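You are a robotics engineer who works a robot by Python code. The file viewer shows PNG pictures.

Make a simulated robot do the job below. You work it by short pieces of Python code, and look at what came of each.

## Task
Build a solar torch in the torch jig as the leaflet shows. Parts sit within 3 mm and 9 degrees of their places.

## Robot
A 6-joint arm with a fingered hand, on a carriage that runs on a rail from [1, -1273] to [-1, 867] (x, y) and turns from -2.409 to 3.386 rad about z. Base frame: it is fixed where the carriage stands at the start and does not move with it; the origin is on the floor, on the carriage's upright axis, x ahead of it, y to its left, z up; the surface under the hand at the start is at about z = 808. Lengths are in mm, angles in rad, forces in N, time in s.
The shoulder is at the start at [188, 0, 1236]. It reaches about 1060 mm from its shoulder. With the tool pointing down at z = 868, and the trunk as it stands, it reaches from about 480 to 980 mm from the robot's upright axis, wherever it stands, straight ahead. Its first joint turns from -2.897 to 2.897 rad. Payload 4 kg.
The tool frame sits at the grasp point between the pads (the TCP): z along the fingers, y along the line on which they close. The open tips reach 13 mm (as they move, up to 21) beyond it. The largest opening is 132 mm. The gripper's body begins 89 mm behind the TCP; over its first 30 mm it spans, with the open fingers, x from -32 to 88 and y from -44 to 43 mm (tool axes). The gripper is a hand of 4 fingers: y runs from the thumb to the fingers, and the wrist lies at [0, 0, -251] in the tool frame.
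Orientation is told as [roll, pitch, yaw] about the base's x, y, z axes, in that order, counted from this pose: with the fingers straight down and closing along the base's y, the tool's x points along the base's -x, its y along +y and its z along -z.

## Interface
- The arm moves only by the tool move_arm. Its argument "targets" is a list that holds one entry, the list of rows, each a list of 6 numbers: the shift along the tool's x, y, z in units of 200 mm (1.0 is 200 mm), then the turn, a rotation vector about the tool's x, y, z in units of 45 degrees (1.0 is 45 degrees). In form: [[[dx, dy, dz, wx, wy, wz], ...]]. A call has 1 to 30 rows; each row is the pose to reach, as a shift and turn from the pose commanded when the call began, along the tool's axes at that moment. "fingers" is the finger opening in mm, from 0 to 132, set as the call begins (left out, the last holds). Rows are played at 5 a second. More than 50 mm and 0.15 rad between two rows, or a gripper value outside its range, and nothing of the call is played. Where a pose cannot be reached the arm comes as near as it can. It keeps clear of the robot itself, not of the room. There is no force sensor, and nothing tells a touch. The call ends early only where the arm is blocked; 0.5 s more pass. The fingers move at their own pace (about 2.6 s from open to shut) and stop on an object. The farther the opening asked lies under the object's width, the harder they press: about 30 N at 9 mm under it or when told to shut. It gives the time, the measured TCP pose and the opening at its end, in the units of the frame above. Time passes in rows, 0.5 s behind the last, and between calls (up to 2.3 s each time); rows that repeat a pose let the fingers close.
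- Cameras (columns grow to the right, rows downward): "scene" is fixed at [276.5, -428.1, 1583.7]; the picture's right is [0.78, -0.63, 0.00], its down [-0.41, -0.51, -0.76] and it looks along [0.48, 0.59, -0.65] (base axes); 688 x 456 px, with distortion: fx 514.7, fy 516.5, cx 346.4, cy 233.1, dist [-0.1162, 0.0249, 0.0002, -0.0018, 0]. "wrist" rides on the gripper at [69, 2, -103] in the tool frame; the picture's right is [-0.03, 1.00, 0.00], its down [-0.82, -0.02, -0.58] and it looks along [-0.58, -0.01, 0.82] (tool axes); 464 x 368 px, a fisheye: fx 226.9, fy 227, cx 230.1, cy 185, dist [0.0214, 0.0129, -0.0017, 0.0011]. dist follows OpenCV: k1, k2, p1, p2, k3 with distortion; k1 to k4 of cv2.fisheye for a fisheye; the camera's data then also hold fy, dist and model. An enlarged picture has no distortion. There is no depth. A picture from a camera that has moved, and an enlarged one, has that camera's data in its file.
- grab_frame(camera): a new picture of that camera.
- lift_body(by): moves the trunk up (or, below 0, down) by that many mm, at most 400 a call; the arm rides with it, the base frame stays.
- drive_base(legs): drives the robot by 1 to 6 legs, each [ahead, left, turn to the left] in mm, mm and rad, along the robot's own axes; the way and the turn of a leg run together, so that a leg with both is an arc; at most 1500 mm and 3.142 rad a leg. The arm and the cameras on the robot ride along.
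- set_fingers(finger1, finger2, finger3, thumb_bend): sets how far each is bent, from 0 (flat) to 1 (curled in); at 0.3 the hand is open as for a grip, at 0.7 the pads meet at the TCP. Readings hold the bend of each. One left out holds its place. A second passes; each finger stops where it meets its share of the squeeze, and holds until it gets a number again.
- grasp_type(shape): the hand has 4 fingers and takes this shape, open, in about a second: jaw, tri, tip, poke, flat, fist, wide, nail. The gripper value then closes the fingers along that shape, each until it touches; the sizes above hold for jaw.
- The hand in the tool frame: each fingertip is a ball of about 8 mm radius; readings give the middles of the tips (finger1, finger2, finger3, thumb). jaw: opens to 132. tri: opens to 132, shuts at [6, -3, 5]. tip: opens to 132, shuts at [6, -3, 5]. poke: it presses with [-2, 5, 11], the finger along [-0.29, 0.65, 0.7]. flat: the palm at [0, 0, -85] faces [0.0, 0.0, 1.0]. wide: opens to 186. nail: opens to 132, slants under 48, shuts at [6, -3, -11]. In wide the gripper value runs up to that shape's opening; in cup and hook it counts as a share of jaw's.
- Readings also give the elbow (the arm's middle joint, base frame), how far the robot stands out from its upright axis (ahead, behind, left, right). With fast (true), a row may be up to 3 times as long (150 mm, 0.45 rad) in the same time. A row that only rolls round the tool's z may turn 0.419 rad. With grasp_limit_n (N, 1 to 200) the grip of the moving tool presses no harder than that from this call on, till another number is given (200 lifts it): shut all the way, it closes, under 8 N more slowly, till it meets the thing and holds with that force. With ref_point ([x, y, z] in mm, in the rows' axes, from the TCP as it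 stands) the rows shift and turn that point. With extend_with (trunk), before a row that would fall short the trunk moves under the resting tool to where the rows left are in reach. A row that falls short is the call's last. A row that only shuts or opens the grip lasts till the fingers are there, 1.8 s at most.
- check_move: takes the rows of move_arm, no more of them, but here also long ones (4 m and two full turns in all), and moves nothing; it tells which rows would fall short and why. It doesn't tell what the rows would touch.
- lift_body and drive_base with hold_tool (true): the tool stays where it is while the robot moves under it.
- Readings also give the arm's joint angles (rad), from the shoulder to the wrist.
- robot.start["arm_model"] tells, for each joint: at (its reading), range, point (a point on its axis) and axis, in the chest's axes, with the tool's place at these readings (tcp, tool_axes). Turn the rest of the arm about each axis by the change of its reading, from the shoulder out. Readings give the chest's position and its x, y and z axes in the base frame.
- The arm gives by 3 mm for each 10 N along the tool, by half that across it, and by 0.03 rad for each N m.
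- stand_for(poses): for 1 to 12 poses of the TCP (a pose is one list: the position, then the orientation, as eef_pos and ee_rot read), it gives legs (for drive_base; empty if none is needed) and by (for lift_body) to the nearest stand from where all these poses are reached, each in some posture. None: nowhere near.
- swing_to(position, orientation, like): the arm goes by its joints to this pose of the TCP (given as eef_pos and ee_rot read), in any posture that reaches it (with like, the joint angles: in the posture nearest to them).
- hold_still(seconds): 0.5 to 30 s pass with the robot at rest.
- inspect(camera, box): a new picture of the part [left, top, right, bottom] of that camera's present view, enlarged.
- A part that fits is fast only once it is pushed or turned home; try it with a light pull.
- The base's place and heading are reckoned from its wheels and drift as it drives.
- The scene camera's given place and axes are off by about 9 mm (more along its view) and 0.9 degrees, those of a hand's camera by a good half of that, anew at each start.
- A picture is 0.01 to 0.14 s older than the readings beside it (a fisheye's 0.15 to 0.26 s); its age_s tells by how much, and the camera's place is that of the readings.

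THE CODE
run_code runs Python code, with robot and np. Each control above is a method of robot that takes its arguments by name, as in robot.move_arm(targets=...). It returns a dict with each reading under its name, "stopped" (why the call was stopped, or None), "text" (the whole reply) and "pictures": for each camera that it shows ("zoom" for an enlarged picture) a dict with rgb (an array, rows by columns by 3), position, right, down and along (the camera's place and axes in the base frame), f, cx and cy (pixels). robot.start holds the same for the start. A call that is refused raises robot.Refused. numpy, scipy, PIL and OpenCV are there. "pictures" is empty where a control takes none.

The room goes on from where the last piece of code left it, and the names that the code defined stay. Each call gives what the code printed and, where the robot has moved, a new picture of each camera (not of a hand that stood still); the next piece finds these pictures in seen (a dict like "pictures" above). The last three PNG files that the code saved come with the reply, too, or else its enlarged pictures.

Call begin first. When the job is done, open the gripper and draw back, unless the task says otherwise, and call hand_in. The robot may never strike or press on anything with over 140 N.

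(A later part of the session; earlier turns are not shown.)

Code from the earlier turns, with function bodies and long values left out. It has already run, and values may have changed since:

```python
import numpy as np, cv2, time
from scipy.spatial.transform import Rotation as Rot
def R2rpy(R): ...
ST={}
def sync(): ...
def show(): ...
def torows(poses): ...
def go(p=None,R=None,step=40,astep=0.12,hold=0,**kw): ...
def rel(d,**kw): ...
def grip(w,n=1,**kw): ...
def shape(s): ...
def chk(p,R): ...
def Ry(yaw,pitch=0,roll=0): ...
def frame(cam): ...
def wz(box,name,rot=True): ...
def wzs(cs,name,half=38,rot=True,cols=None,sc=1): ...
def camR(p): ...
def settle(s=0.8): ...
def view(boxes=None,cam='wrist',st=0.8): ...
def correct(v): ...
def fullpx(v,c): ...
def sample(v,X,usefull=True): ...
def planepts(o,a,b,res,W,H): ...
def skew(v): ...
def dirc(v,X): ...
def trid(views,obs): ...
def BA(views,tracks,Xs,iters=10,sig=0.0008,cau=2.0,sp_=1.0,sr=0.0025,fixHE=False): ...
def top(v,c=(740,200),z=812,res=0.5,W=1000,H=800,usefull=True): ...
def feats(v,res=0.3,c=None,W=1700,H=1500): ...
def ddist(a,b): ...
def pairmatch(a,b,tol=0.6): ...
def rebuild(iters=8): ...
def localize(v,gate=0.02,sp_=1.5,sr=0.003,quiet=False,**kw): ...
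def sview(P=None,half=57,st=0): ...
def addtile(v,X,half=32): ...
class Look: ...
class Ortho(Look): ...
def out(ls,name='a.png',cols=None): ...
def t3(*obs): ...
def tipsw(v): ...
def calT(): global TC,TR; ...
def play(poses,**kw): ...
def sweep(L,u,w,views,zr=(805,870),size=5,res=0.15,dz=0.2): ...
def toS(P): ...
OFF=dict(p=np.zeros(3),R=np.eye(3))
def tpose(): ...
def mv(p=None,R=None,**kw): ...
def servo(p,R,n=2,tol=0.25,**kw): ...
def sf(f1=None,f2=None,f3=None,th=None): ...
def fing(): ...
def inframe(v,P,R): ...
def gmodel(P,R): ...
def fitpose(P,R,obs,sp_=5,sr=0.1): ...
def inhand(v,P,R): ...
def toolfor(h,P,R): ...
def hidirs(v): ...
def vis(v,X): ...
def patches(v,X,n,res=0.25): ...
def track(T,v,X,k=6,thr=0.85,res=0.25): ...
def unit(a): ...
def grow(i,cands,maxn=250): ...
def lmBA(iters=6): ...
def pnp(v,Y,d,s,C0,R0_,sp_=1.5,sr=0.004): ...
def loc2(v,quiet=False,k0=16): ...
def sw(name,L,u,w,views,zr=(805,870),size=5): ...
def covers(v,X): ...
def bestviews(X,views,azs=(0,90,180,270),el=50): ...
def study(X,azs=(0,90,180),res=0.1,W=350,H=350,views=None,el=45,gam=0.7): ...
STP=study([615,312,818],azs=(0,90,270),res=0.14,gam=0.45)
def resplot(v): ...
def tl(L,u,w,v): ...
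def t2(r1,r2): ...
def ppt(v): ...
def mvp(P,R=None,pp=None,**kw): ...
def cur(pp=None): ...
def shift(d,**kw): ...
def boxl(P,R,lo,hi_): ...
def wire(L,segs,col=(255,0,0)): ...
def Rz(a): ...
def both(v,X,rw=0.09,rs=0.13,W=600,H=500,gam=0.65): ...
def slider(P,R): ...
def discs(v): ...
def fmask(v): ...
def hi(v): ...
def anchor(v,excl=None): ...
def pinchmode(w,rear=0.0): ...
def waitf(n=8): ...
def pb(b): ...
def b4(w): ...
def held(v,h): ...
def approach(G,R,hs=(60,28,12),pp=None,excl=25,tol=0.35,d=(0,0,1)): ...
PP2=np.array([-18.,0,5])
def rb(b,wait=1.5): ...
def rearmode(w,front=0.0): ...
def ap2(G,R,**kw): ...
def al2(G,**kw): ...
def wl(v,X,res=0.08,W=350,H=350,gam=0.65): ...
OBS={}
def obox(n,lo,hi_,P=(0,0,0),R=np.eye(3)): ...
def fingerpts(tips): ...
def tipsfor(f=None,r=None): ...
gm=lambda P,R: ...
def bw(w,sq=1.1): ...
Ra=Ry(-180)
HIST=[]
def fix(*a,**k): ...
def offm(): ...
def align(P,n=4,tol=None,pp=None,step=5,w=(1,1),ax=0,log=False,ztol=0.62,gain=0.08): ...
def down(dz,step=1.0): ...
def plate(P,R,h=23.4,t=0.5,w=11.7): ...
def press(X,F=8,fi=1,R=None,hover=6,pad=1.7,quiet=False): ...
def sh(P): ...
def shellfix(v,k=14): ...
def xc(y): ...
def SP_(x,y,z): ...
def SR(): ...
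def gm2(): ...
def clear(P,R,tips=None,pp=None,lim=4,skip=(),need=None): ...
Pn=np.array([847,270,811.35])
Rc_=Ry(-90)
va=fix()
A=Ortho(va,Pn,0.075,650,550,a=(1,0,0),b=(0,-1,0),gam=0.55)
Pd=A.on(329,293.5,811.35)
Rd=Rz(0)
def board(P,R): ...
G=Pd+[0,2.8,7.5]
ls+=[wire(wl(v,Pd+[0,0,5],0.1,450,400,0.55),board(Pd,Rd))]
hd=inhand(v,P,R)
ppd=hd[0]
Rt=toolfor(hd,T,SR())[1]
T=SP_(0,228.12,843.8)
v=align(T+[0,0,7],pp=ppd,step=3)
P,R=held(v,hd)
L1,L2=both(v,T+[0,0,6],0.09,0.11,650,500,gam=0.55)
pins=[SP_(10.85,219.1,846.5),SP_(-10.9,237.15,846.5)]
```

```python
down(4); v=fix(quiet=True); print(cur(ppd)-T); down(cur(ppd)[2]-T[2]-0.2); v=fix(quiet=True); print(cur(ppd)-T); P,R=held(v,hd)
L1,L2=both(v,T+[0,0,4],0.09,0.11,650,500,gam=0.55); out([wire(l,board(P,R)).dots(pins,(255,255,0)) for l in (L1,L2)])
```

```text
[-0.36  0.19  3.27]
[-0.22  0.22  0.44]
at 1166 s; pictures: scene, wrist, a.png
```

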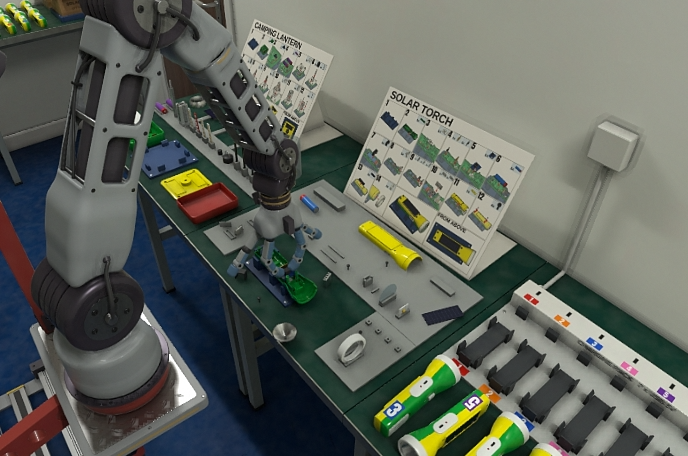

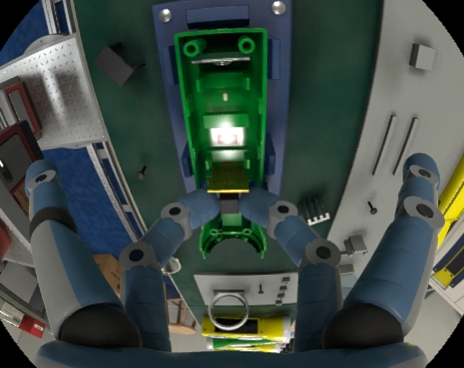

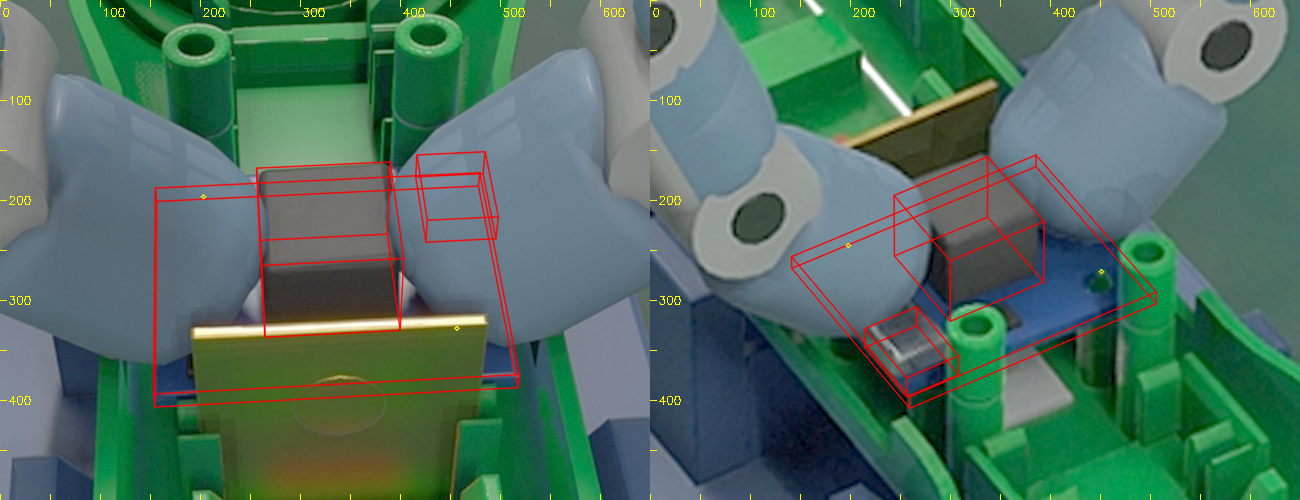

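```python
rb(0.652,2.5); shift([0,0,10],step=2); shift([0,0,15],step=5); mv(None,Rc_); top_=SP_(0,228.9,853.05)
v=press(top_,10); shift([0,0,25],step=6); mv([669.5,170,890],Rc_); v=fix(); shellfix(v); T=SP_(0,228.12,843.8)
L1,L2=both(v,T+[0,0,4],0.08,0.1,650,500,gam=0.55); out([wire(l,board(T,SR())).dots(gm2(),(255,255,0)) for l in (L1,L2)]); print(sweep(L1,*L1.px(T+[12,-2.5+4.5,1])[0],[sview([T])],(838,850),6))
```

```text
tips [[18.7, 103.8, -13.7], [-18.8, 17.3, 5.2], [-17.6, -17.5, 4.9], [17.9, -104.5, -14.1]] bend [0.0, 0.65, 0.65, 0.16] open 193.1
align n 90 err [-0.45  0.14  0.33] rpy [ -0.05   0.22 -89.91]
pressed: top at 852.5, give 2.3 mm
loc 162/402 med 0.00057 sd 0.03 tool [669.93 170.82 890.6 ] [ -0.02  -0.2  -89.9 ] -cmd [-0.64  1.26 -0.22]
shell n 53 shift [-0.01 -0.72] yaw -0.42 med 0.05
(array([681.45, 228.86, 838.  ]), [])
at 1184 s; pictures: scene, wrist, a.png
```

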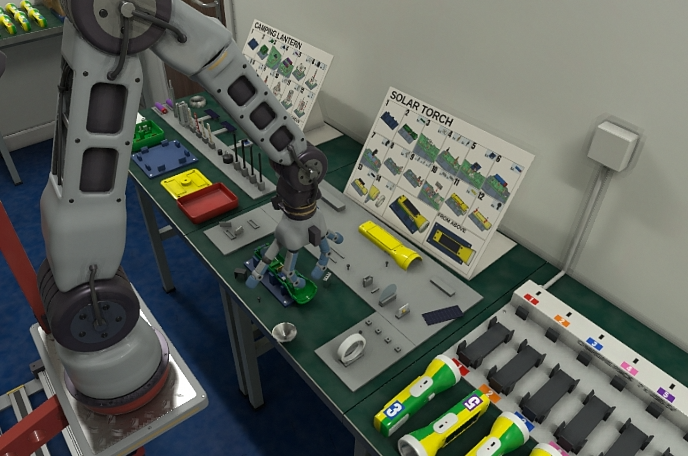

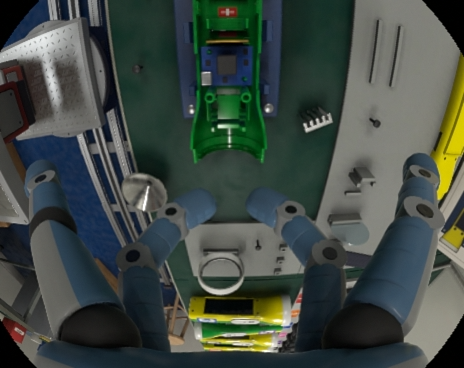

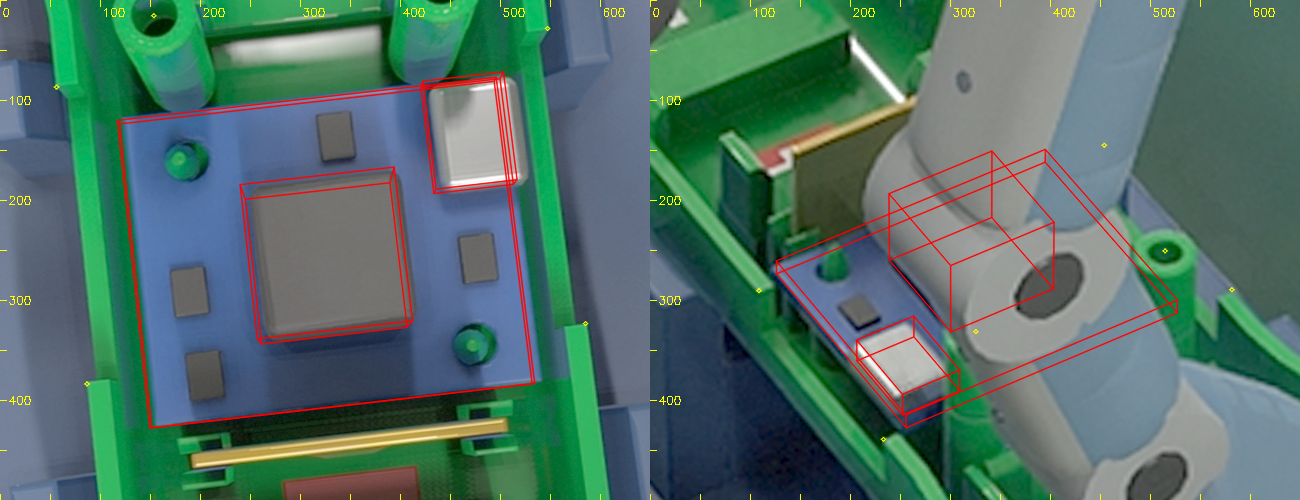

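```python
OBS.pop('board'); obox('sh_board',(653,214.3,842),(685,240,843.8)); obox('sh_cube',(663,222,843),(675,234.3,853)); obox('sh_usb',(652.5,214.5,843),(659.5,223.5,846.7))
rb(0.615); X0=np.array([868,424,818.3]); Rb=Ry(86.0); mv([760,280,930],Ry(0)); print(chk(X0+[0,0,80],Rb)); mv([820,330,930],Ry(60))
mvp(X0+[0,30,95],Rb,pp=PP2); va=fix(); addtile(va,X0,55); anchor(va,(X0,45)); show(); s=sview([X0])
A=Ortho(va,X0,0.12,700,350); out([A,Look(s,X0,0.13,700,350)])
```

```text
tips [[18.7, 103.8, -13.7], [-18.2, 22.2, 4.6], [-18.1, -22.7, 4.8], [17.8, -104.2, -13.2]] bend [0.0, 0.61, 0.61, 0.13] open 192.3
every row is in reach
fingertips at the last pose, as now bent (base frame): [[762.0, 415.0, 910.0], [846.0, 446.0, 891.0], [891.0, 443.0, 891.0], [969.0, 401.0, 909.0]]
loc 53/143 med 0.00052 sd 0.15 tool [863.94 434.35 916.96] [ 0.02  0.02 85.84] -cmd [-3.45 -0.43 -1.56]
t 1193.7 pos [866.4, 437.0, 916.8] rot [0.0, -0.001, 1.498] open 192.3 cmd [867.39 434.78 918.52] [-0.002, -0.002, 1.499] j [-0.398, 0.639, 0.0, 1.553, 0.0, 0.949, -2.672]
at 1194 s; pictures: scene, wrist, a.png
```

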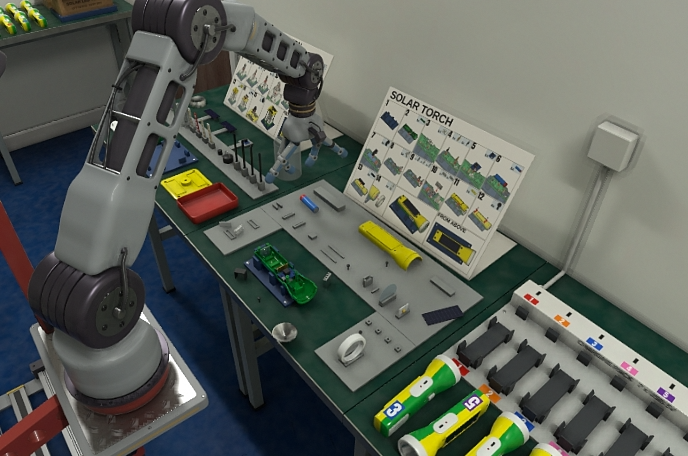

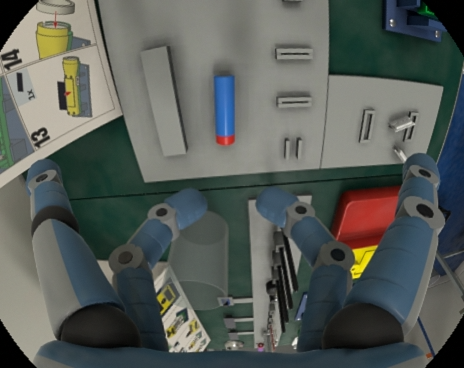

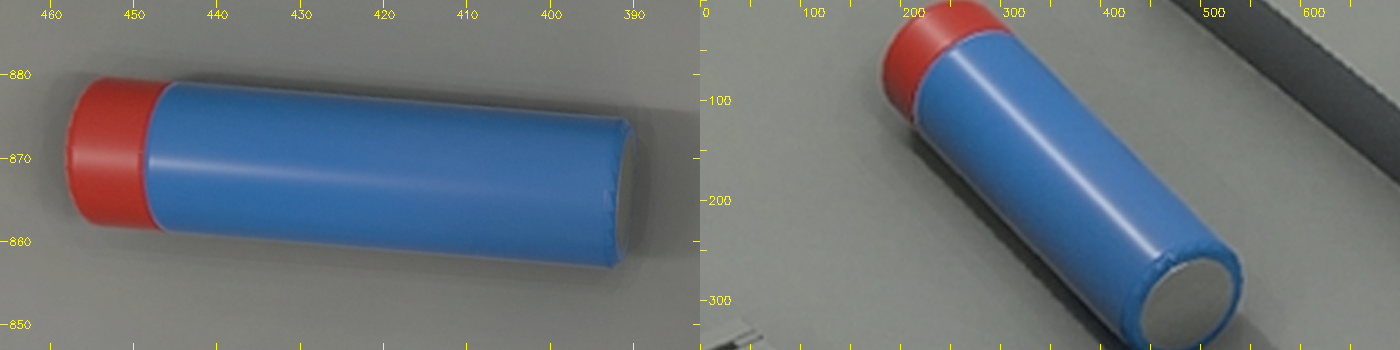

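```python
libQ=r'''
def cyl(P,R,r,y0,y1,n=24,lines=True):
    t=np.linspace(0,2*np.pi,n+1); c=[np.array(P,float)+np.stack([r*np.cos(t),np.full_like(t,y),r*np.sin(t)],1)@R.T for y in (y0,y1)]
    return c+([[c[0][k],c[1][k]] for k in range(0,n,n//4)] if lines else [])
'''
exec(libQ); open('lib.py','a').write(libQ)
Pa=A.on(361,172.5,818.3); Rat=Rz(-4.7); print(Pa); Rb=Ry(85.3); G=Pa+[0,0,-0.3]
def batt(P,R): return cyl(P,R,8.85,-31.65,31.65)
clear(G,Rb,tipsfor(30,26),PP2,skip=('battery',),need=0)
shape('jaw'); grip(30,8); waitf(); rb(0.622)
v=ap2(G,Rb,hs=(70,40,20),excl=45); v=al2(G,step=3); ls=[wire(wl(v,Pa,0.16,400,500),batt(Pa,Rat))]
rb(0.64,2); rb(0.655,2); rb(0.666,2); v=fix(); ha=inhand(v,Pa,Rat); shift([0,0,4],step=1); settle(2); v=fix(); fing(); P,R=held(v,ha); L1,L2=both(v,P,0.16,0.16,500,500); out(ls+[wire(L1,batt(P,R)),wire(L2,batt(P,R))])
```

```text
[868.24 422.62 818.3 ]
clear: ['tray-f1tip 0.5']
tips [[18.2, 22.9, 4.8], [-17.6, 20.5, 5.4], [-17.5, -20.9, 4.5], [18.4, -23.0, 5.0]] bend [0.61, 0.62, 0.62, 0.6] open 31.1
align n 26 err [-0.02 -0.01  0.71] rpy [-0.24  0.3  85.28]
align n 15 err [ 0.2   0.08 -0.47] rpy [-0.29  0.44 85.3 ]
WEAK FIX
align n 8 err [ 0.43  0.22 -0.61] rpy [-0.23  0.8  85.31]
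tips [[18.2, 22.9, 4.8], [-17.9, 17.9, 4.8], [-18.1, -17.9, 4.9], [18.4, -23.0, 5.0]] bend [0.61, 0.64, 0.64, 0.6] open 31.1
tips [[18.2, 22.9, 4.8], [-18.1, 16.6, 5.1], [-18.5, -17.0, 5.4], [18.4, -23.0, 5.0]] bend [0.61, 0.65, 0.65, 0.6] open 31.1
tips [[18.2, 22.9, 4.8], [-17.6, 14.6, 5.7], [-18.0, -15.2, 5.7], [18.4, -23.0, 5.0]] bend [0.61, 0.65, 0.65, 0.6] open 31.1
loc 7/26 med 0.00083 sd 0.10 tool [866.91 404.57 822.75] [-0.32  0.75 85.32] -cmd [-3.44 -0.63 -0.99]
WEAK FIX
loc 10/27 med 0.00058 sd 0.09 tool [866.83 404.5  826.13] [-0.35  0.68 85.3 ] -cmd [-3.52 -0.69 -1.61]
tips [[18.2, 22.9, 4.8], [-17.6, 14.6, 5.7], [-17.9, -15.8, 6.3], [18.4, -23.0, 5.0]] bend [0.61, 0.65, 0.65, 0.6] open 31.1
at 1223 s; pictures: scene, wrist, a.png
```

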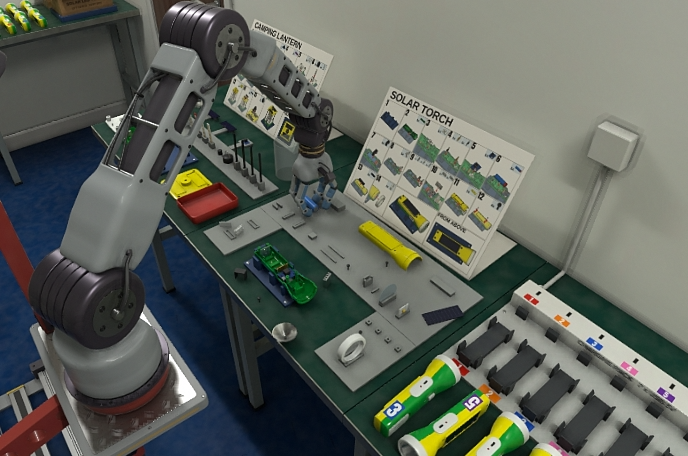

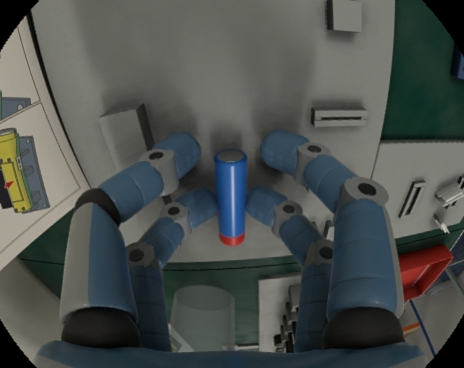

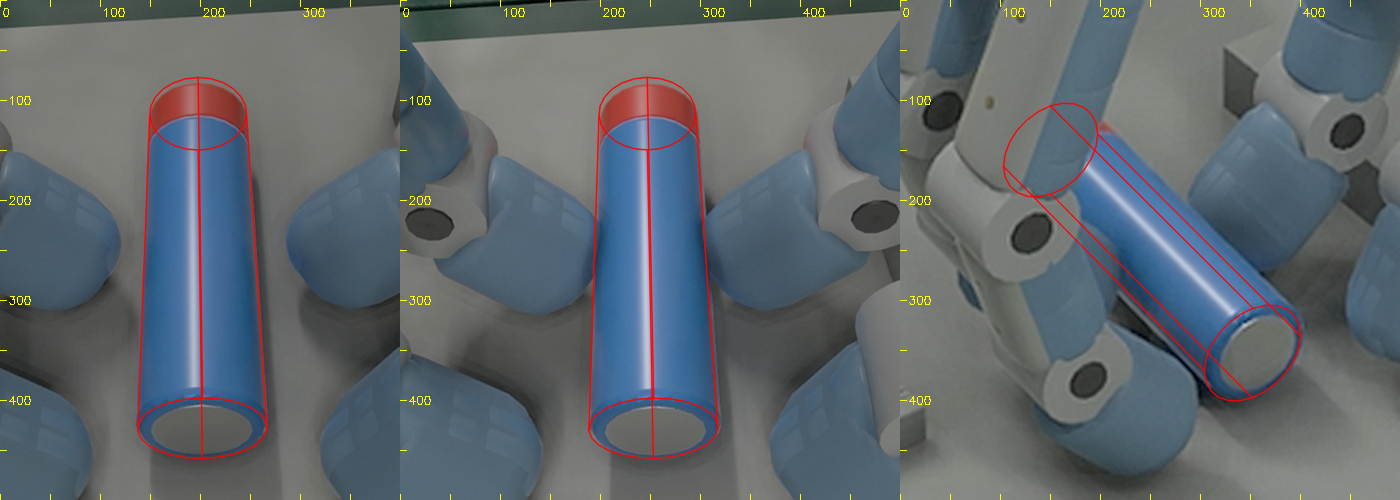

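```python
shift([0,0,90],step=8); mv([800,320,930],Ry(45),step=15,astep=0.07); mv([740,280,930],Ry(-20),step=15,astep=0.07); sf(0.0,None,None,0.0); waitf(); settle(2); fing()
ppa=ha[0]; T=SP_(0,278.0,845.2); Rt=Ry(-90.7); mv([700,290,925],Rt,step=15,astep=0.07); mvp(T+[0,0,50],Rt,pp=ppa,step=12); v=fix(); anchor(v); shellfix(v); T=SP_(0,278.0,845.2)
v=align(T+[0,0,24],pp=ppa,n=2); anchor(v); P,R=held(v,ha); L1,L2=both(v,P+[0,0,-8],0.16,0.15,550,600,gam=0.6); out([wire(L1,batt(P,R)),wire(L2,batt(P,R))]); print(Rot.from_matrix(R).as_euler('xyz',degrees=True))
```

```text
tips [[17.8, 53.8, 6.8], [-17.6, 14.6, 5.7], [-18.2, -15.4, 6.0], [18.4, -72.5, 1.0]] bend [0.42, 0.65, 0.65, 0.4] open 110.9
loc 66/153 med 0.00082 sd 0.06 tool [671.71 296.38 899.51] [ -0.04   0.95 -90.59] -cmd [-1.48  0.25 -1.5 ]
shell n 25 shift [-0.08 -0.12] yaw -0.43 med 0.09
align n 73 err [-0.43  0.01 -0.43] rpy [ -0.03   0.97 -90.59]
[ -0.21   0.29 179.39]
at 1247 s; pictures: scene, wrist, a.png
```

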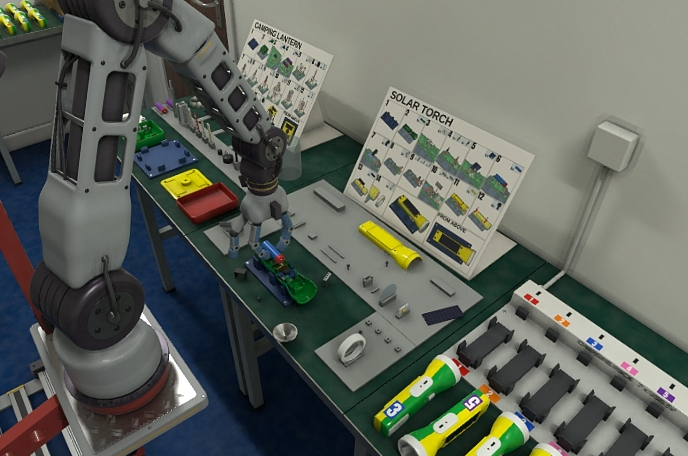

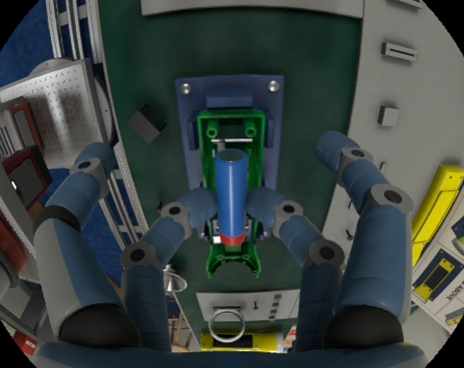

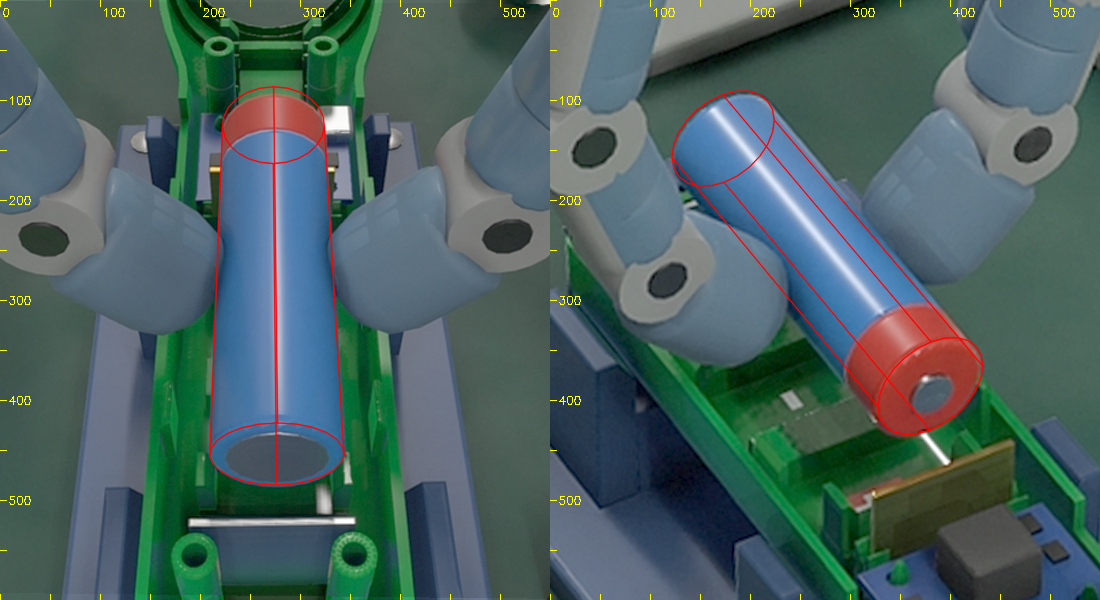

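```python
v=align(T+[0,0,13],pp=ppa,n=3,step=3); shellfix(v); T=SP_(0,278.0,845.2); down(cur(ppa)[2]-T[2]-8.2); v=fix(quiet=True); print(cur(ppa)-T); P,R=held(v,ha); ls=[wire(l,batt(P,R)) for l in both(v,P+[0,0,-4],0.16,0.15,450,550,gam=0.6)]
rb(0.645,2.5); rb(0.63,1.5); v=fix(quiet=True); L1,L2=both(v,T+[0,0,4],0.16,0.15,450,550,gam=0.6); out(ls+[wire(L2,batt(T,R))])
```

```text
align n 115 err [-0.3   0.05 -0.48] rpy [ -0.05   0.97 -90.59]
shell n 26 shift [-0.11  0.17] yaw -0.45 med 0.17
[ 0.09 -0.21  8.32]
tips [[17.9, 102.4, -13.1], [-16.9, 17.7, 4.9], [-17.7, -17.8, 5.2], [18.8, -104.0, -13.8]] bend [0.01, 0.64, 0.64, 0.19] open 191.5
tips [[17.9, 102.4, -13.1], [-18.3, 19.6, 4.4], [-18.1, -20.1, 5.2], [18.8, -104.0, -13.8]] bend [0.01, 0.63, 0.63, 0.19] open 191.8
at 1258 s; pictures: scene, wrist, a.png
```

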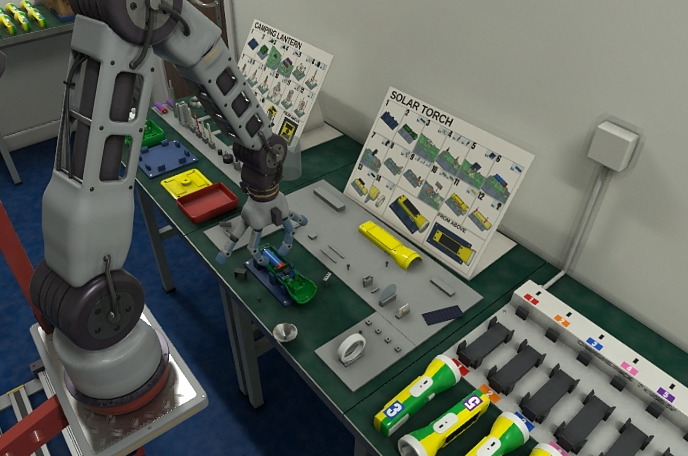

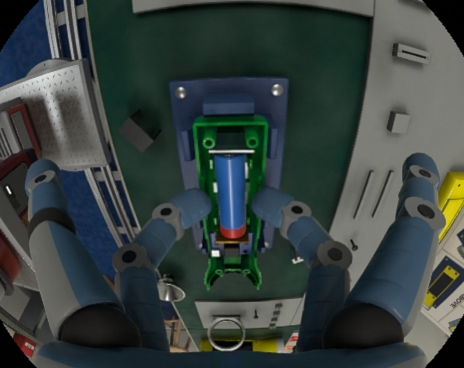

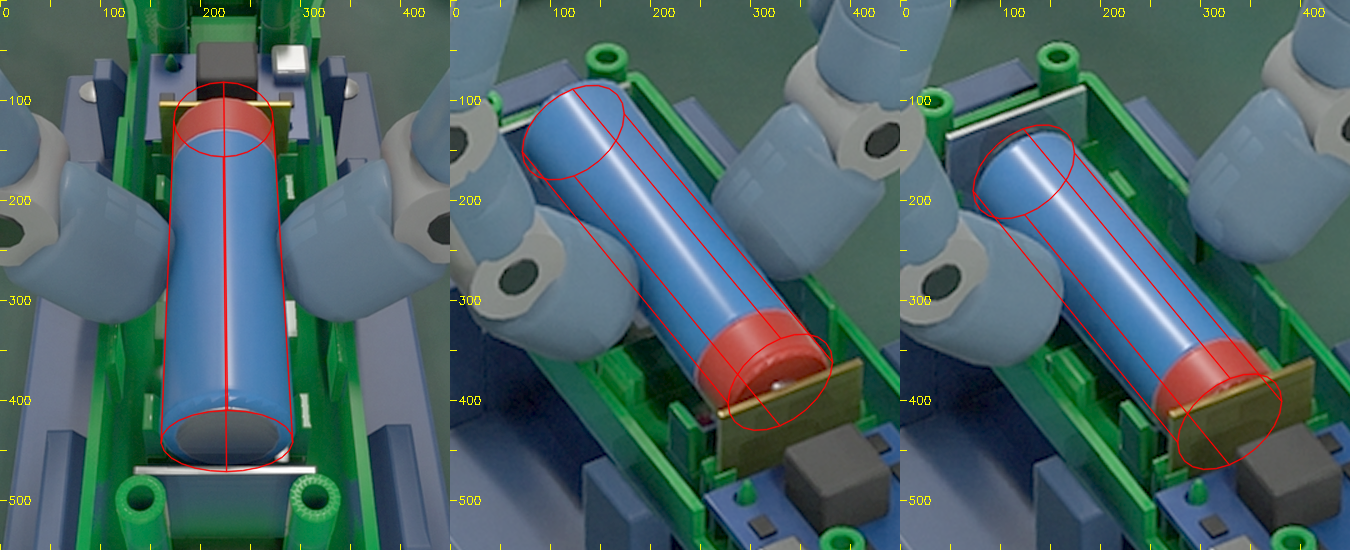

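```python
shift([0,0,18],step=4); mv(None,Rc_); rb(0.695,2); v=al2(T+[0,0,20]); c=ST['cp'].copy(); o=dict(OFF); n=len(HIST)
for h in (12.5,10,8.5):
    go(c+[0,0,h-20],step=1.5); v=fix(quiet=True); print(h,cur(PP2)-T); fing()
go(c,step=2); OFF.update(o); del HIST[n:]; shift([0,0,20],step=6); mv([669.5,215,895],Rc_); v=fix(); shellfix(v); T=SP_(0,278.0,845.2)
mv([760,280,900],Ry(-135)); s=sview([SP_(0,280,845),SP_(0,225,845)])
out([Ortho(v,SP_(0,270,845.2),0.09,1200,450,gam=0.6),wire(Look(s,SP_(0,270,845),0.11,1200,650,gam=0.6),batt(T,SR())).dots(gm2())],cols=1)
```

```text
tips [[17.9, 102.4, -13.1], [-18.0, 9.1, 4.8], [-18.3, -10.6, 5.1], [18.8, -104.0, -13.8]] bend [0.01, 0.69, 0.69, 0.21] open 191.7
align n 114 err [-0.34  0.12 -0.22] rpy [ -0.28  -0.14 -90.09]
12.5 [-0.27 -0.03 12.21]
tips [[17.9, 102.4, -13.1], [-18.0, 9.1, 4.8], [-18.3, -10.6, 5.1], [18.8, -104.0, -13.8]] bend [0.01, 0.69, 0.69, 0.21] open 191.7
10 [-0.33 -0.02 10.18]
tips [[17.9, 102.4, -13.1], [-18.0, 8.6, 5.0], [-18.3, -10.6, 5.1], [18.8, -104.0, -13.8]] bend [0.01, 0.69, 0.69, 0.21] open 191.7
8.5 [0.19 0.08 9.58]
tips [[17.9, 102.4, -13.1], [-17.9, 9.1, 5.0], [-18.5, -11.5, 5.4], [18.8, -104.0, -13.8]] bend [0.01, 0.69, 0.69, 0.21] open 191.7
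loc 174/327 med 0.00038 sd 0.03 tool [668.64 215.12 895.81] [ -0.27  -0.07 -90.01] -cmd [-2.08  0.45 -0.78]
shell n 20 shift [-0.36 -0.4 ] yaw 0.27 med 0.03
at 1277 s; pictures: scene, wrist, a.png
```

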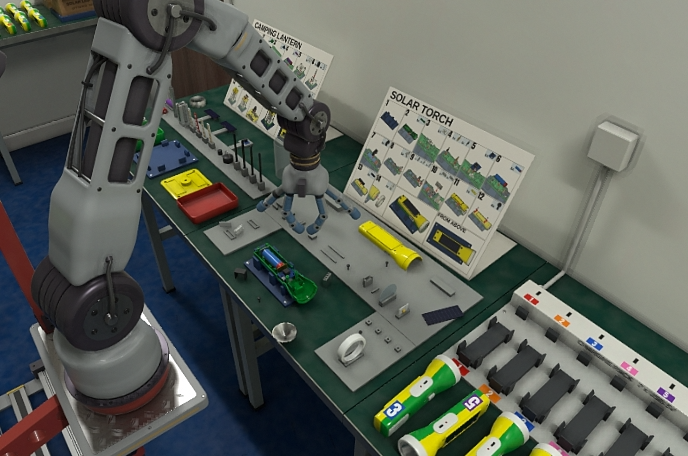

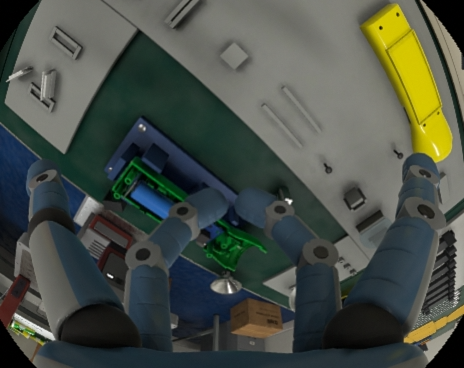

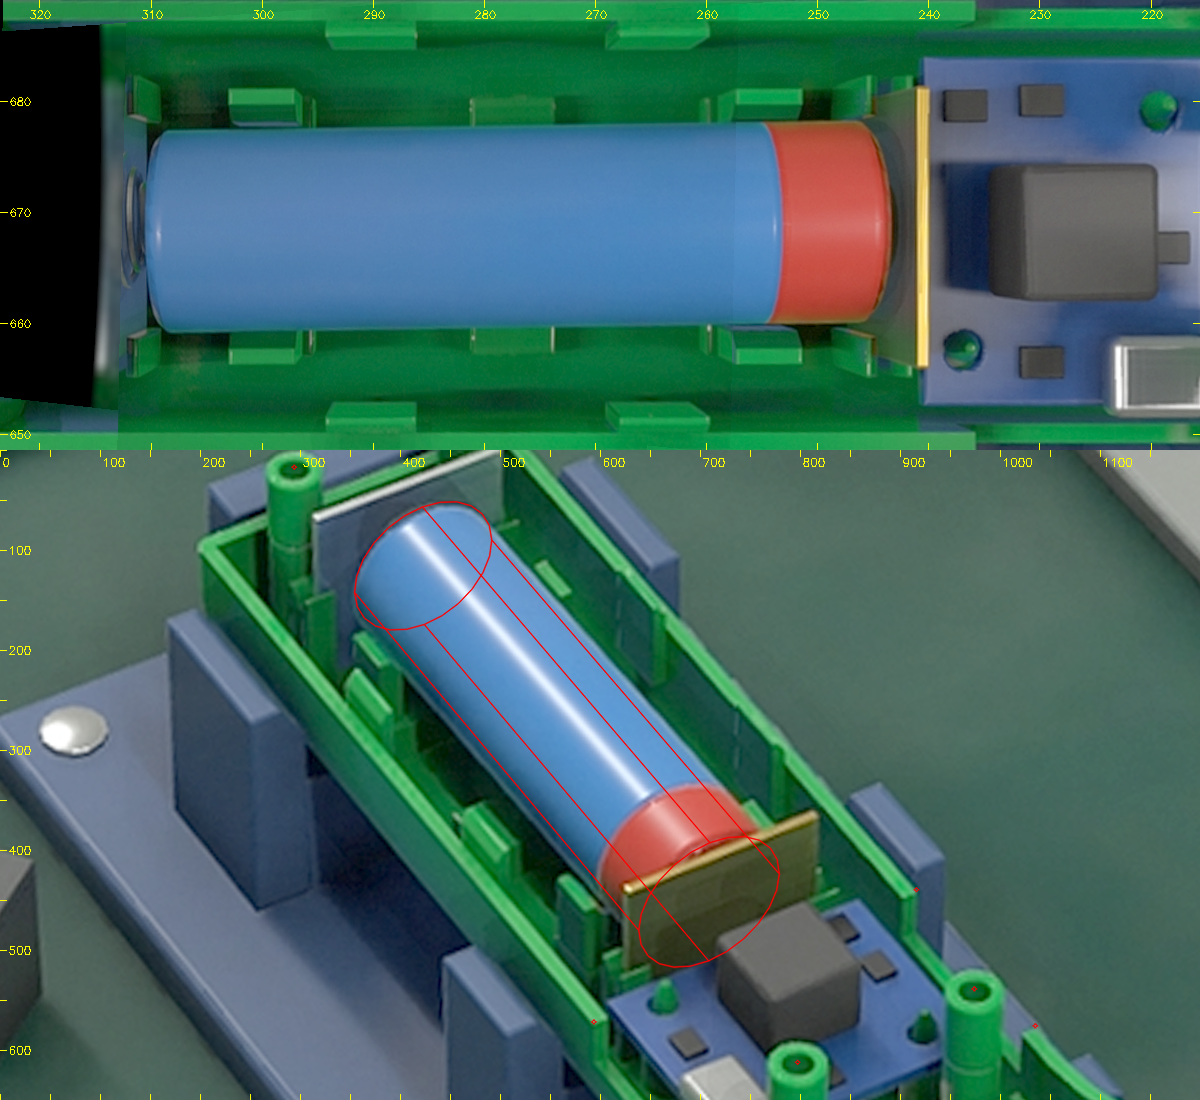

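```python
OBS.pop('battery'); obox('sh_batt',(660.3,245,836),(678,309.5,854))
C4=[]
for a,b in [((255,234),(112,215)),((191,155),(194,169)),((54,260),(100,60)),((115,339),(20,106))]:
    X,e=t3((STP[0],*a),(STP[3],*b)); C4.append(X); print(X,e)
C4=np.array(C4); Pt=C4.mean(0); d=(C4[2]+C4[3]-C4[0]-C4[1])/2; d2=(C4[1]+C4[2]-C4[0]-C4[3])/2; print(Pt,np.linalg.norm(d),np.linalg.norm(d2),np.degrees(np.arctan2(d[1],d[0])))
print(STP[3].on(115,296,C4[0][1],1),STP[3].on(194,251,C4[1][1],1))
a=np.degrees(np.arctan2(d[1],d[0]))
for yaw in (a-90,a-270):
    for nm,pp_,tp_ in (('rear',PP2,tipsfor(None,30)),('rear',PP2,tipsfor(30,30))):
        print(yaw,nm,end=' '); clear(Pt+[0,0,-3.5],Ry(yaw),tp_,pp_,skip=('strap',))
```

```text
[607.3  299.83 825.44] [0.05 0.05]
[617.8  308.6  824.25] [0.01 0.01]
[603.65 327.07 824.26] [0. 0.]
[592.89 319.1  823.17] [0.07 0.07]
[605.41 313.65 824.28] 23.694755583663703 13.530654382354506 127.11481233254447
[607.07 299.83 804.64] [618.02 308.6  803.62]
37.114812332544474 rear clear: ['cheek-2-thtip -5.6', 'sh_notch--thtip 1.5', 'sh_wallF--thtip 0.5', 'sh_wallG--thtip 2.9']
37.114812332544474 rear clear: ok
-142.8851876674555 rear clear: ['cheek+1-f1tip -8.0', 'sh_wall+-f1tip -3.8', 'sh_tab1+-f1tip -2.9', 'sh_clip1+-f1tip 3.7', 'sh_floor-f1tip 2.9', 'sh_batt-f1tip 3.9']
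-142.8851876674555 rear clear: ['jigplate-f1tip 1.3', 'cheek-0-f1tip -8.1', 'sh_wall--f1tip -7.3', 'sh_postR--f1tip -2.3', 'sh_tab2--f1mid 0.7', 'sh_clip2--f1mid -8.6', 'sh_ribS--f1tip -5.4', 'sh_floor-f1tip -8.5', 'sh_tail-f1tip 1.9', 'sh_blk2-f1tip -5.5', 'sh_spring-f1tip -5.4', 'sh_batt-f1mid -9.2']
at 1277 s; pictures: none, as the robot has not moved
```

```python
Pt[2]=824.3; Rst=Rz(127.1); Rb=Ry(37.1); G=Pt+[0,0,-3.6]
def strap(P,R): return boxl(P,R,(-11.85,-6.75,-20.9),(11.85,6.75,0))
mv([700,300,920],Ry(-40)); shape('jaw'); grip(32,8); waitf(); mv([660,300,910],Rb); print(chk(G-Rb@PP2,Rb))
v=ap2(G,Rb,hs=(65,35,15),excl=25); show(); L1,L2=both(v,Pt+[0,0,-8],0.11,0.11,500,450,gam=0.5); out([wire(L1,strap(Pt,Rst)),wire(L2,strap(Pt,Rst))])
```

```text
every row is in reach
fingertips at the last pose, as now bent (base frame): [[562.0, 312.0, 819.0], [590.0, 335.0, 819.0], [619.0, 297.0, 819.0], [590.0, 275.0, 819.0]]
align n 58 err [-0.48  0.98  0.29] rpy [ 0.02 -0.29 37.02]
align n 47 err [-0.44  0.01 -0.24] rpy [ 0.22 -0.16 37.02]
t 1295.3 pos [588.7, 304.4, 839.1] rot [-0.001, -0.004, 0.647] open 32.1 cmd [591.58 302.5  840.84] [-0.002, -0.007, 0.648] j [-0.346, 0.272, 0.0, 2.553, 0.005, 0.312, -1.878]
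at 1295 s; pictures: scene, wrist, a.png
```

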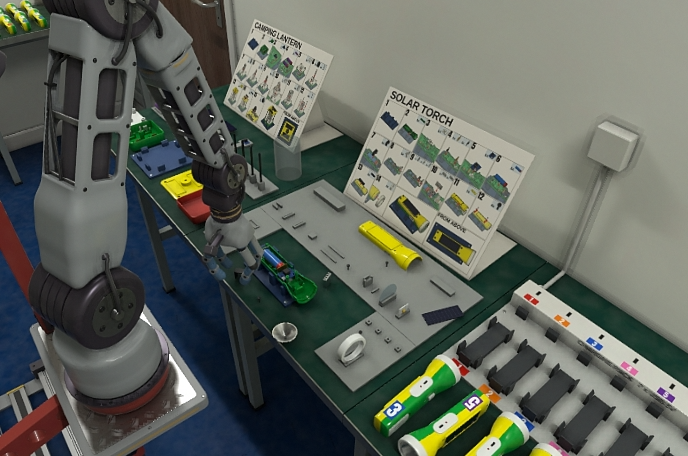

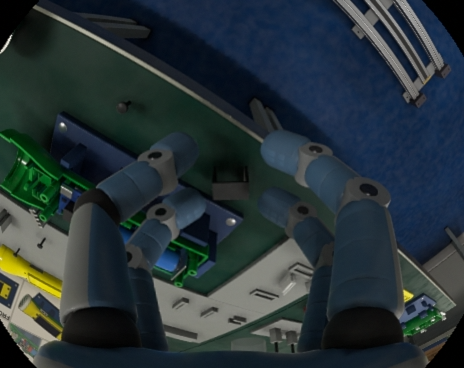

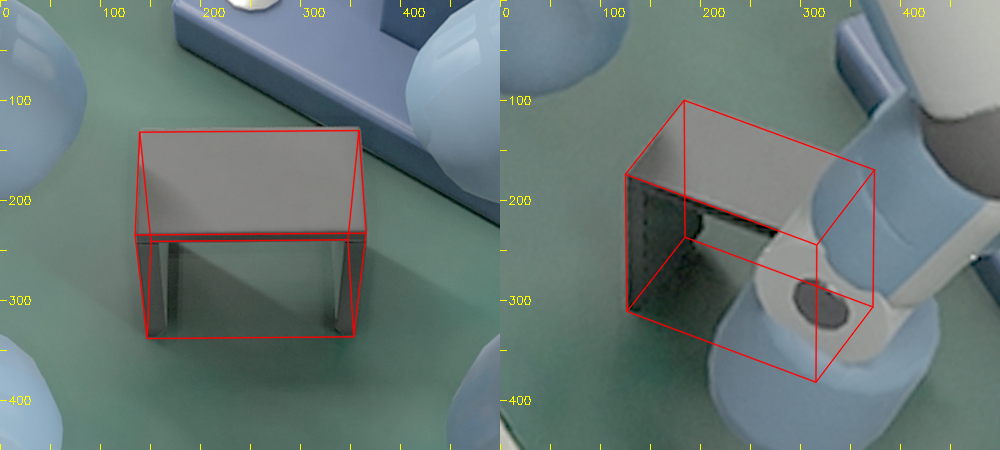

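```python
v=al2(G,step=3); show(); rb(0.622,2); rb(0.636,2); v=fix(); ht=inhand(v,Pt,Rst); shift([0,0,4],step=1); shift([0,0,65],step=8); fing()
ppt_=ht[0]; T=SP_(0,277.5,857.2); mv([650,290,910],Ry(-20),step=12,astep=0.07); mvp(T+[0,0,45],Ry(-90),pp=ppt_,step=12,astep=0.07); sf(0.0,None,None,0.0); waitf(); settle(2); fing()
v=fix(); anchor(v); shellfix(v); T=SP_(0,277.5,857.2); v=align(T+[0,0,24],pp=ppt_,n=2); anchor(v); P,R=held(v,ht); L1,L2=both(v,P+[0,0,-16],0.11,0.11,550,550,gam=0.5); out([wire(L1,strap(P,R)),wire(L2,strap(P,R))]); print(Rot.from_matrix(R).as_euler('xyz',degrees=True))
```

```text
align n 41 err [ 0.15  0.4  -0.25] rpy [ 0.38 -0.04 37.  ]
t 1297.6 pos [590.6, 305.5, 823.6] rot [0.0, -0.005, 0.645] open 32.1 cmd [591.63 302.54 825.88] [-0.002, -0.007, 0.648] j [-0.346, 0.319, 0.0, 2.557, 0.007, 0.262, -1.88]
tips [[18.0, 23.7, 5.0], [-18.0, 21.9, 5.2], [-18.3, -20.6, 4.9], [18.2, -24.2, 4.1]] bend [0.61, 0.62, 0.62, 0.61] open 32.8
tips [[18.0, 23.7, 5.0], [-17.5, 20.1, 4.8], [-17.6, -19.9, 5.3], [18.2, -24.2, 4.1]] bend [0.61, 0.63, 0.63, 0.61] open 32.8
loc 40/84 med 0.00076 sd 0.06 tool [591.19 303.16 825.4 ] [ 0.37 -0.05 37.01] -cmd [-0.44  0.62 -0.49]
tips [[18.0, 23.7, 5.0], [-17.5, 20.1, 4.8], [-17.6, -19.9, 5.3], [18.2, -24.2, 4.1]] bend [0.61, 0.63, 0.63, 0.61] open 32.8
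tips [[18.0, 106.8, -16.2], [-17.5, 20.1, 4.8], [-17.6, -19.9, 5.3], [17.2, -91.7, -4.8]] bend [0.0, 0.63, 0.63, 0.32] open 183.6
loc 99/315 med 0.00044 sd 0.05 tool [668.32 294.78 902.45] [  0.35  -0.38 -89.83] -cmd [-1.19  0.63 -1.34]
shell n 34 shift [-0.41 -0.24] yaw 0.28 med 0.11
align n 106 err [-0.09  0.37 -0.08] rpy [  0.35  -0.32 -89.82]
[-0.27  0.02  0.26]
at 1328 s; pictures: scene, wrist, a.png
```

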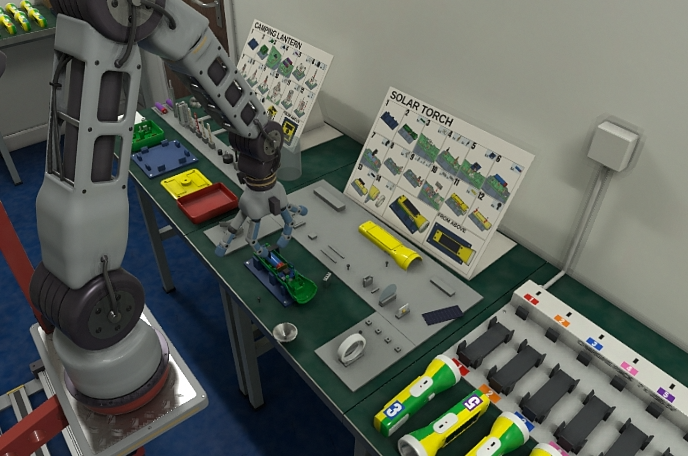

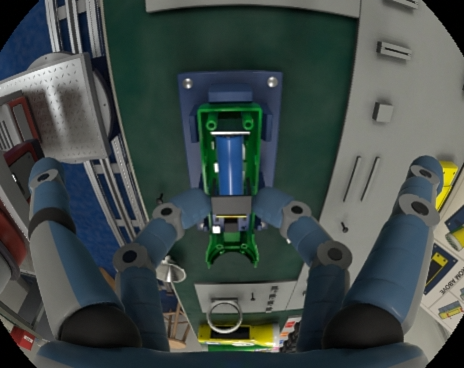

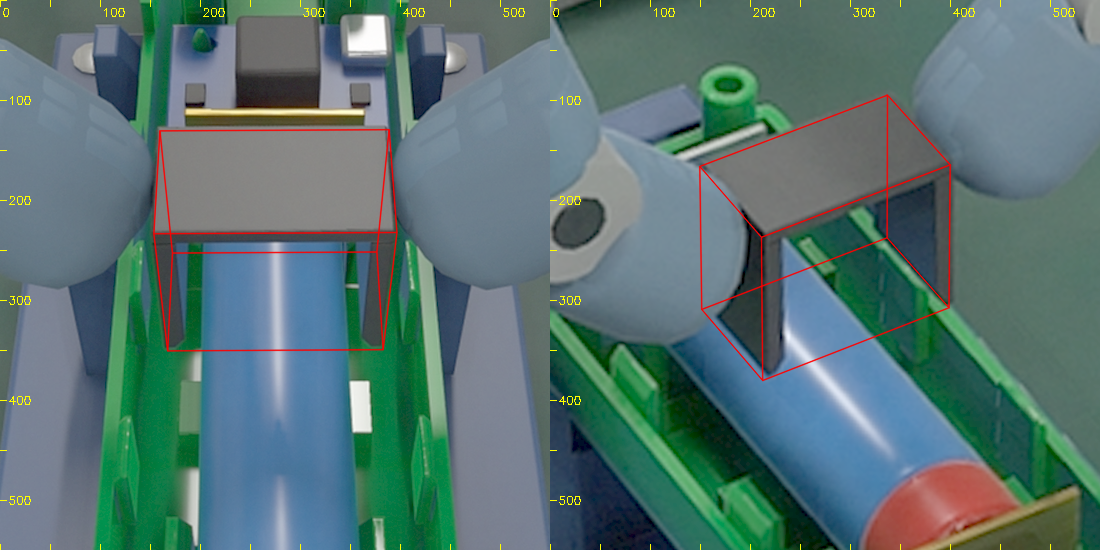

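```python
v=align(T+[0,0,14],pp=ppt_,n=2,step=3,w=(2,1)); down(cur(ppt_)[2]-T[2]-0.3,step=1.5); v=fix(quiet=True); print(cur(ppt_)-T); P,R=held(v,ht); ls=[wire(wl(v,P+[0,0,-8],0.11,400,450,0.5),strap(P,R))]
rb(0.62,2.5); shift([0,0,20],step=3); rb(0.655,2); v=press(T,14); shift([0,0,25],step=6); mv([669.5,225,895],Rc_); v=fix(); shellfix(v); T=SP_(0,277.5,857.2); ls.append(wire(wl(v,T,0.11,400,450,0.5),strap(T,SR())))
mv([760,280,900],Ry(-135)); s=sview([T]); ls.append(wire(Look(s,T+[0,0,-8],0.1,550,450,gam=0.5),strap(T,SR()))); out(ls)
```

```text
align n 99 err [-0.14  0.46  0.15] rpy [  0.33  -0.3  -89.84]
[-0.23  0.63 -0.07]
tips [[18.0, 106.8, -16.2], [-18.5, 21.5, 4.8], [-18.4, -20.3, 5.1], [18.6, -102.1, -12.6]] bend [0.0, 0.62, 0.62, 0.22] open 193.4
tips [[18.0, 106.8, -16.2], [-17.9, 17.2, 4.3], [-18.0, -16.0, 5.4], [18.2, -100.1, -12.1]] bend [0.0, 0.65, 0.65, 0.23] open 193.3
align n 42 err [ 0.21 -0.55 -0.09] rpy [  0.36  -0.34 -89.85]
pressed: top at 856.7, give 3.4 mm
loc 169/328 med 0.00043 sd 0.03 tool [669.82 226.63 894.91] [ -0.02  -0.13 -89.74] -cmd [-0.98  2.13 -1.41]
shell n 24 shift [-0.36 -0.36] yaw 0.30 med 0.04
at 1355 s; pictures: scene, wrist, a.png
```

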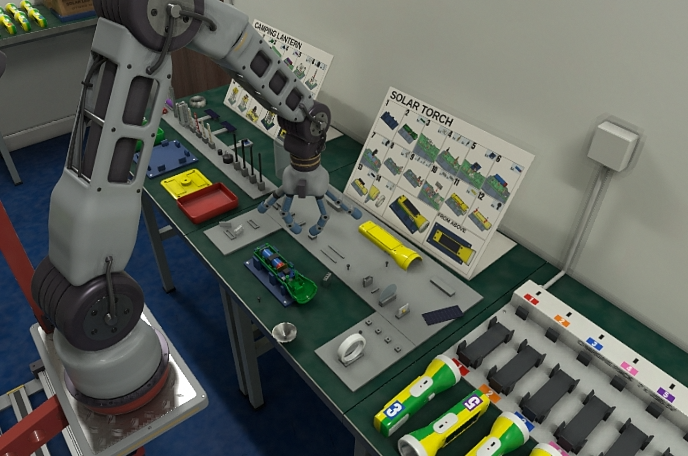

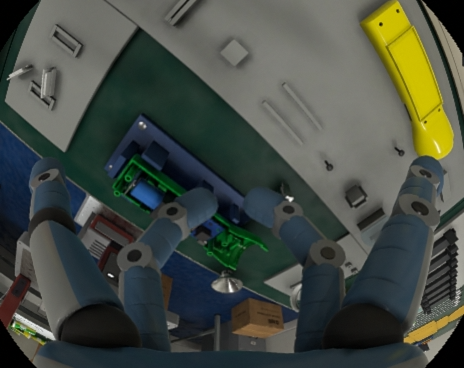

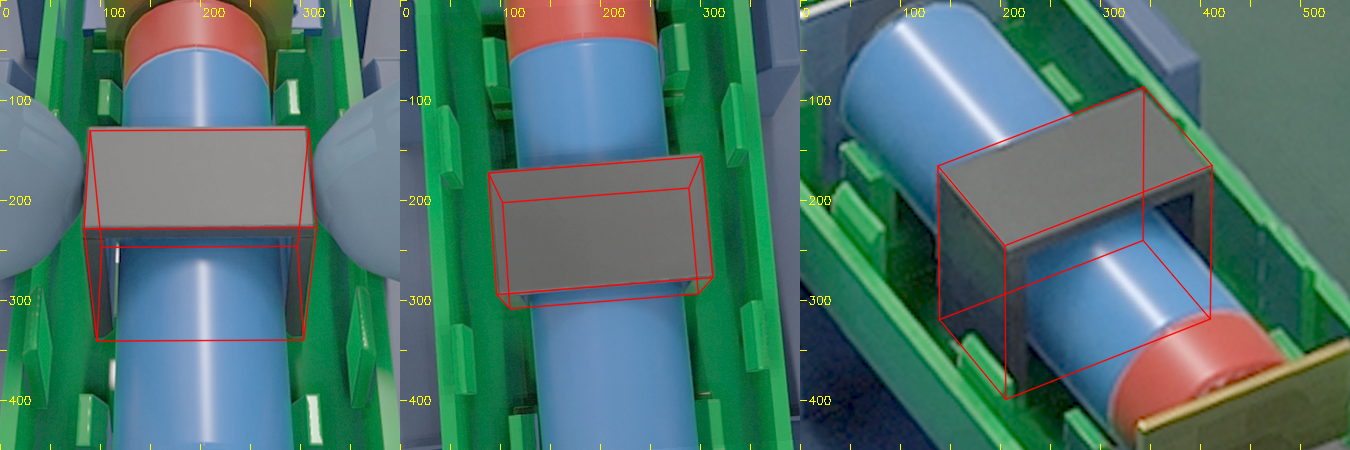

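```python
rb(0.615,2); G=T+[0,0,-3.6]; v=ap2(G,Rc_,hs=(45,15),excl=25); v=al2(G,step=3); rb(0.625,2); rb(0.637,2); v=fix(quiet=True); ls=[wire(l,strap(T,SR())).dots(gm2()) for l in both(v,T+[0,-10,-10],0.14,0.17,350,450,gam=0.5)]
shift([0,0,3],step=1); v=fix(); fing(); ls+=[wire(l,strap(T,SR())).dots(gm2()) for l in both(v,T+[0,-10,-10],0.14,0.17,350,450,gam=0.5)]; shift([0,0,-3],step=1); out(ls)
```

```text
tips [[18.0, 106.8, -16.2], [-17.8, 23.5, 4.5], [-17.7, -23.3, 5.2], [17.5, -101.4, -12.3]] bend [0.0, 0.61, 0.61, 0.21] open 193.4
align n 110 err [ 0.48 -0.   -0.34] rpy [ -0.01   0.51 -90.15]
align n 95 err [0.47 0.05 0.13] rpy [  0.03   0.49 -90.15]
tips [[18.0, 106.8, -16.2], [-18.2, 20.6, 4.9], [-18.4, -20.6, 4.9], [17.5, -101.4, -12.3]] bend [0.0, 0.62, 0.62, 0.21] open 193.4
tips [[18.0, 106.8, -16.2], [-17.3, 20.0, 5.0], [-18.1, -20.2, 5.7], [17.7, -101.1, -11.1]] bend [0.0, 0.63, 0.63, 0.22] open 193.3
loc 104/269 med 0.00059 sd 0.03 tool [669.15 295.09 861.61] [ -0.02   0.52 -90.15] -cmd [-1.64  0.41 -1.4 ]
tips [[18.0, 106.8, -16.2], [-17.3, 20.0, 5.0], [-18.1, -20.2, 5.7], [17.7, -101.1, -11.1]] bend [0.0, 0.63, 0.63, 0.22] open 193.3
at 1375 s; pictures: scene, wrist, a.png
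```

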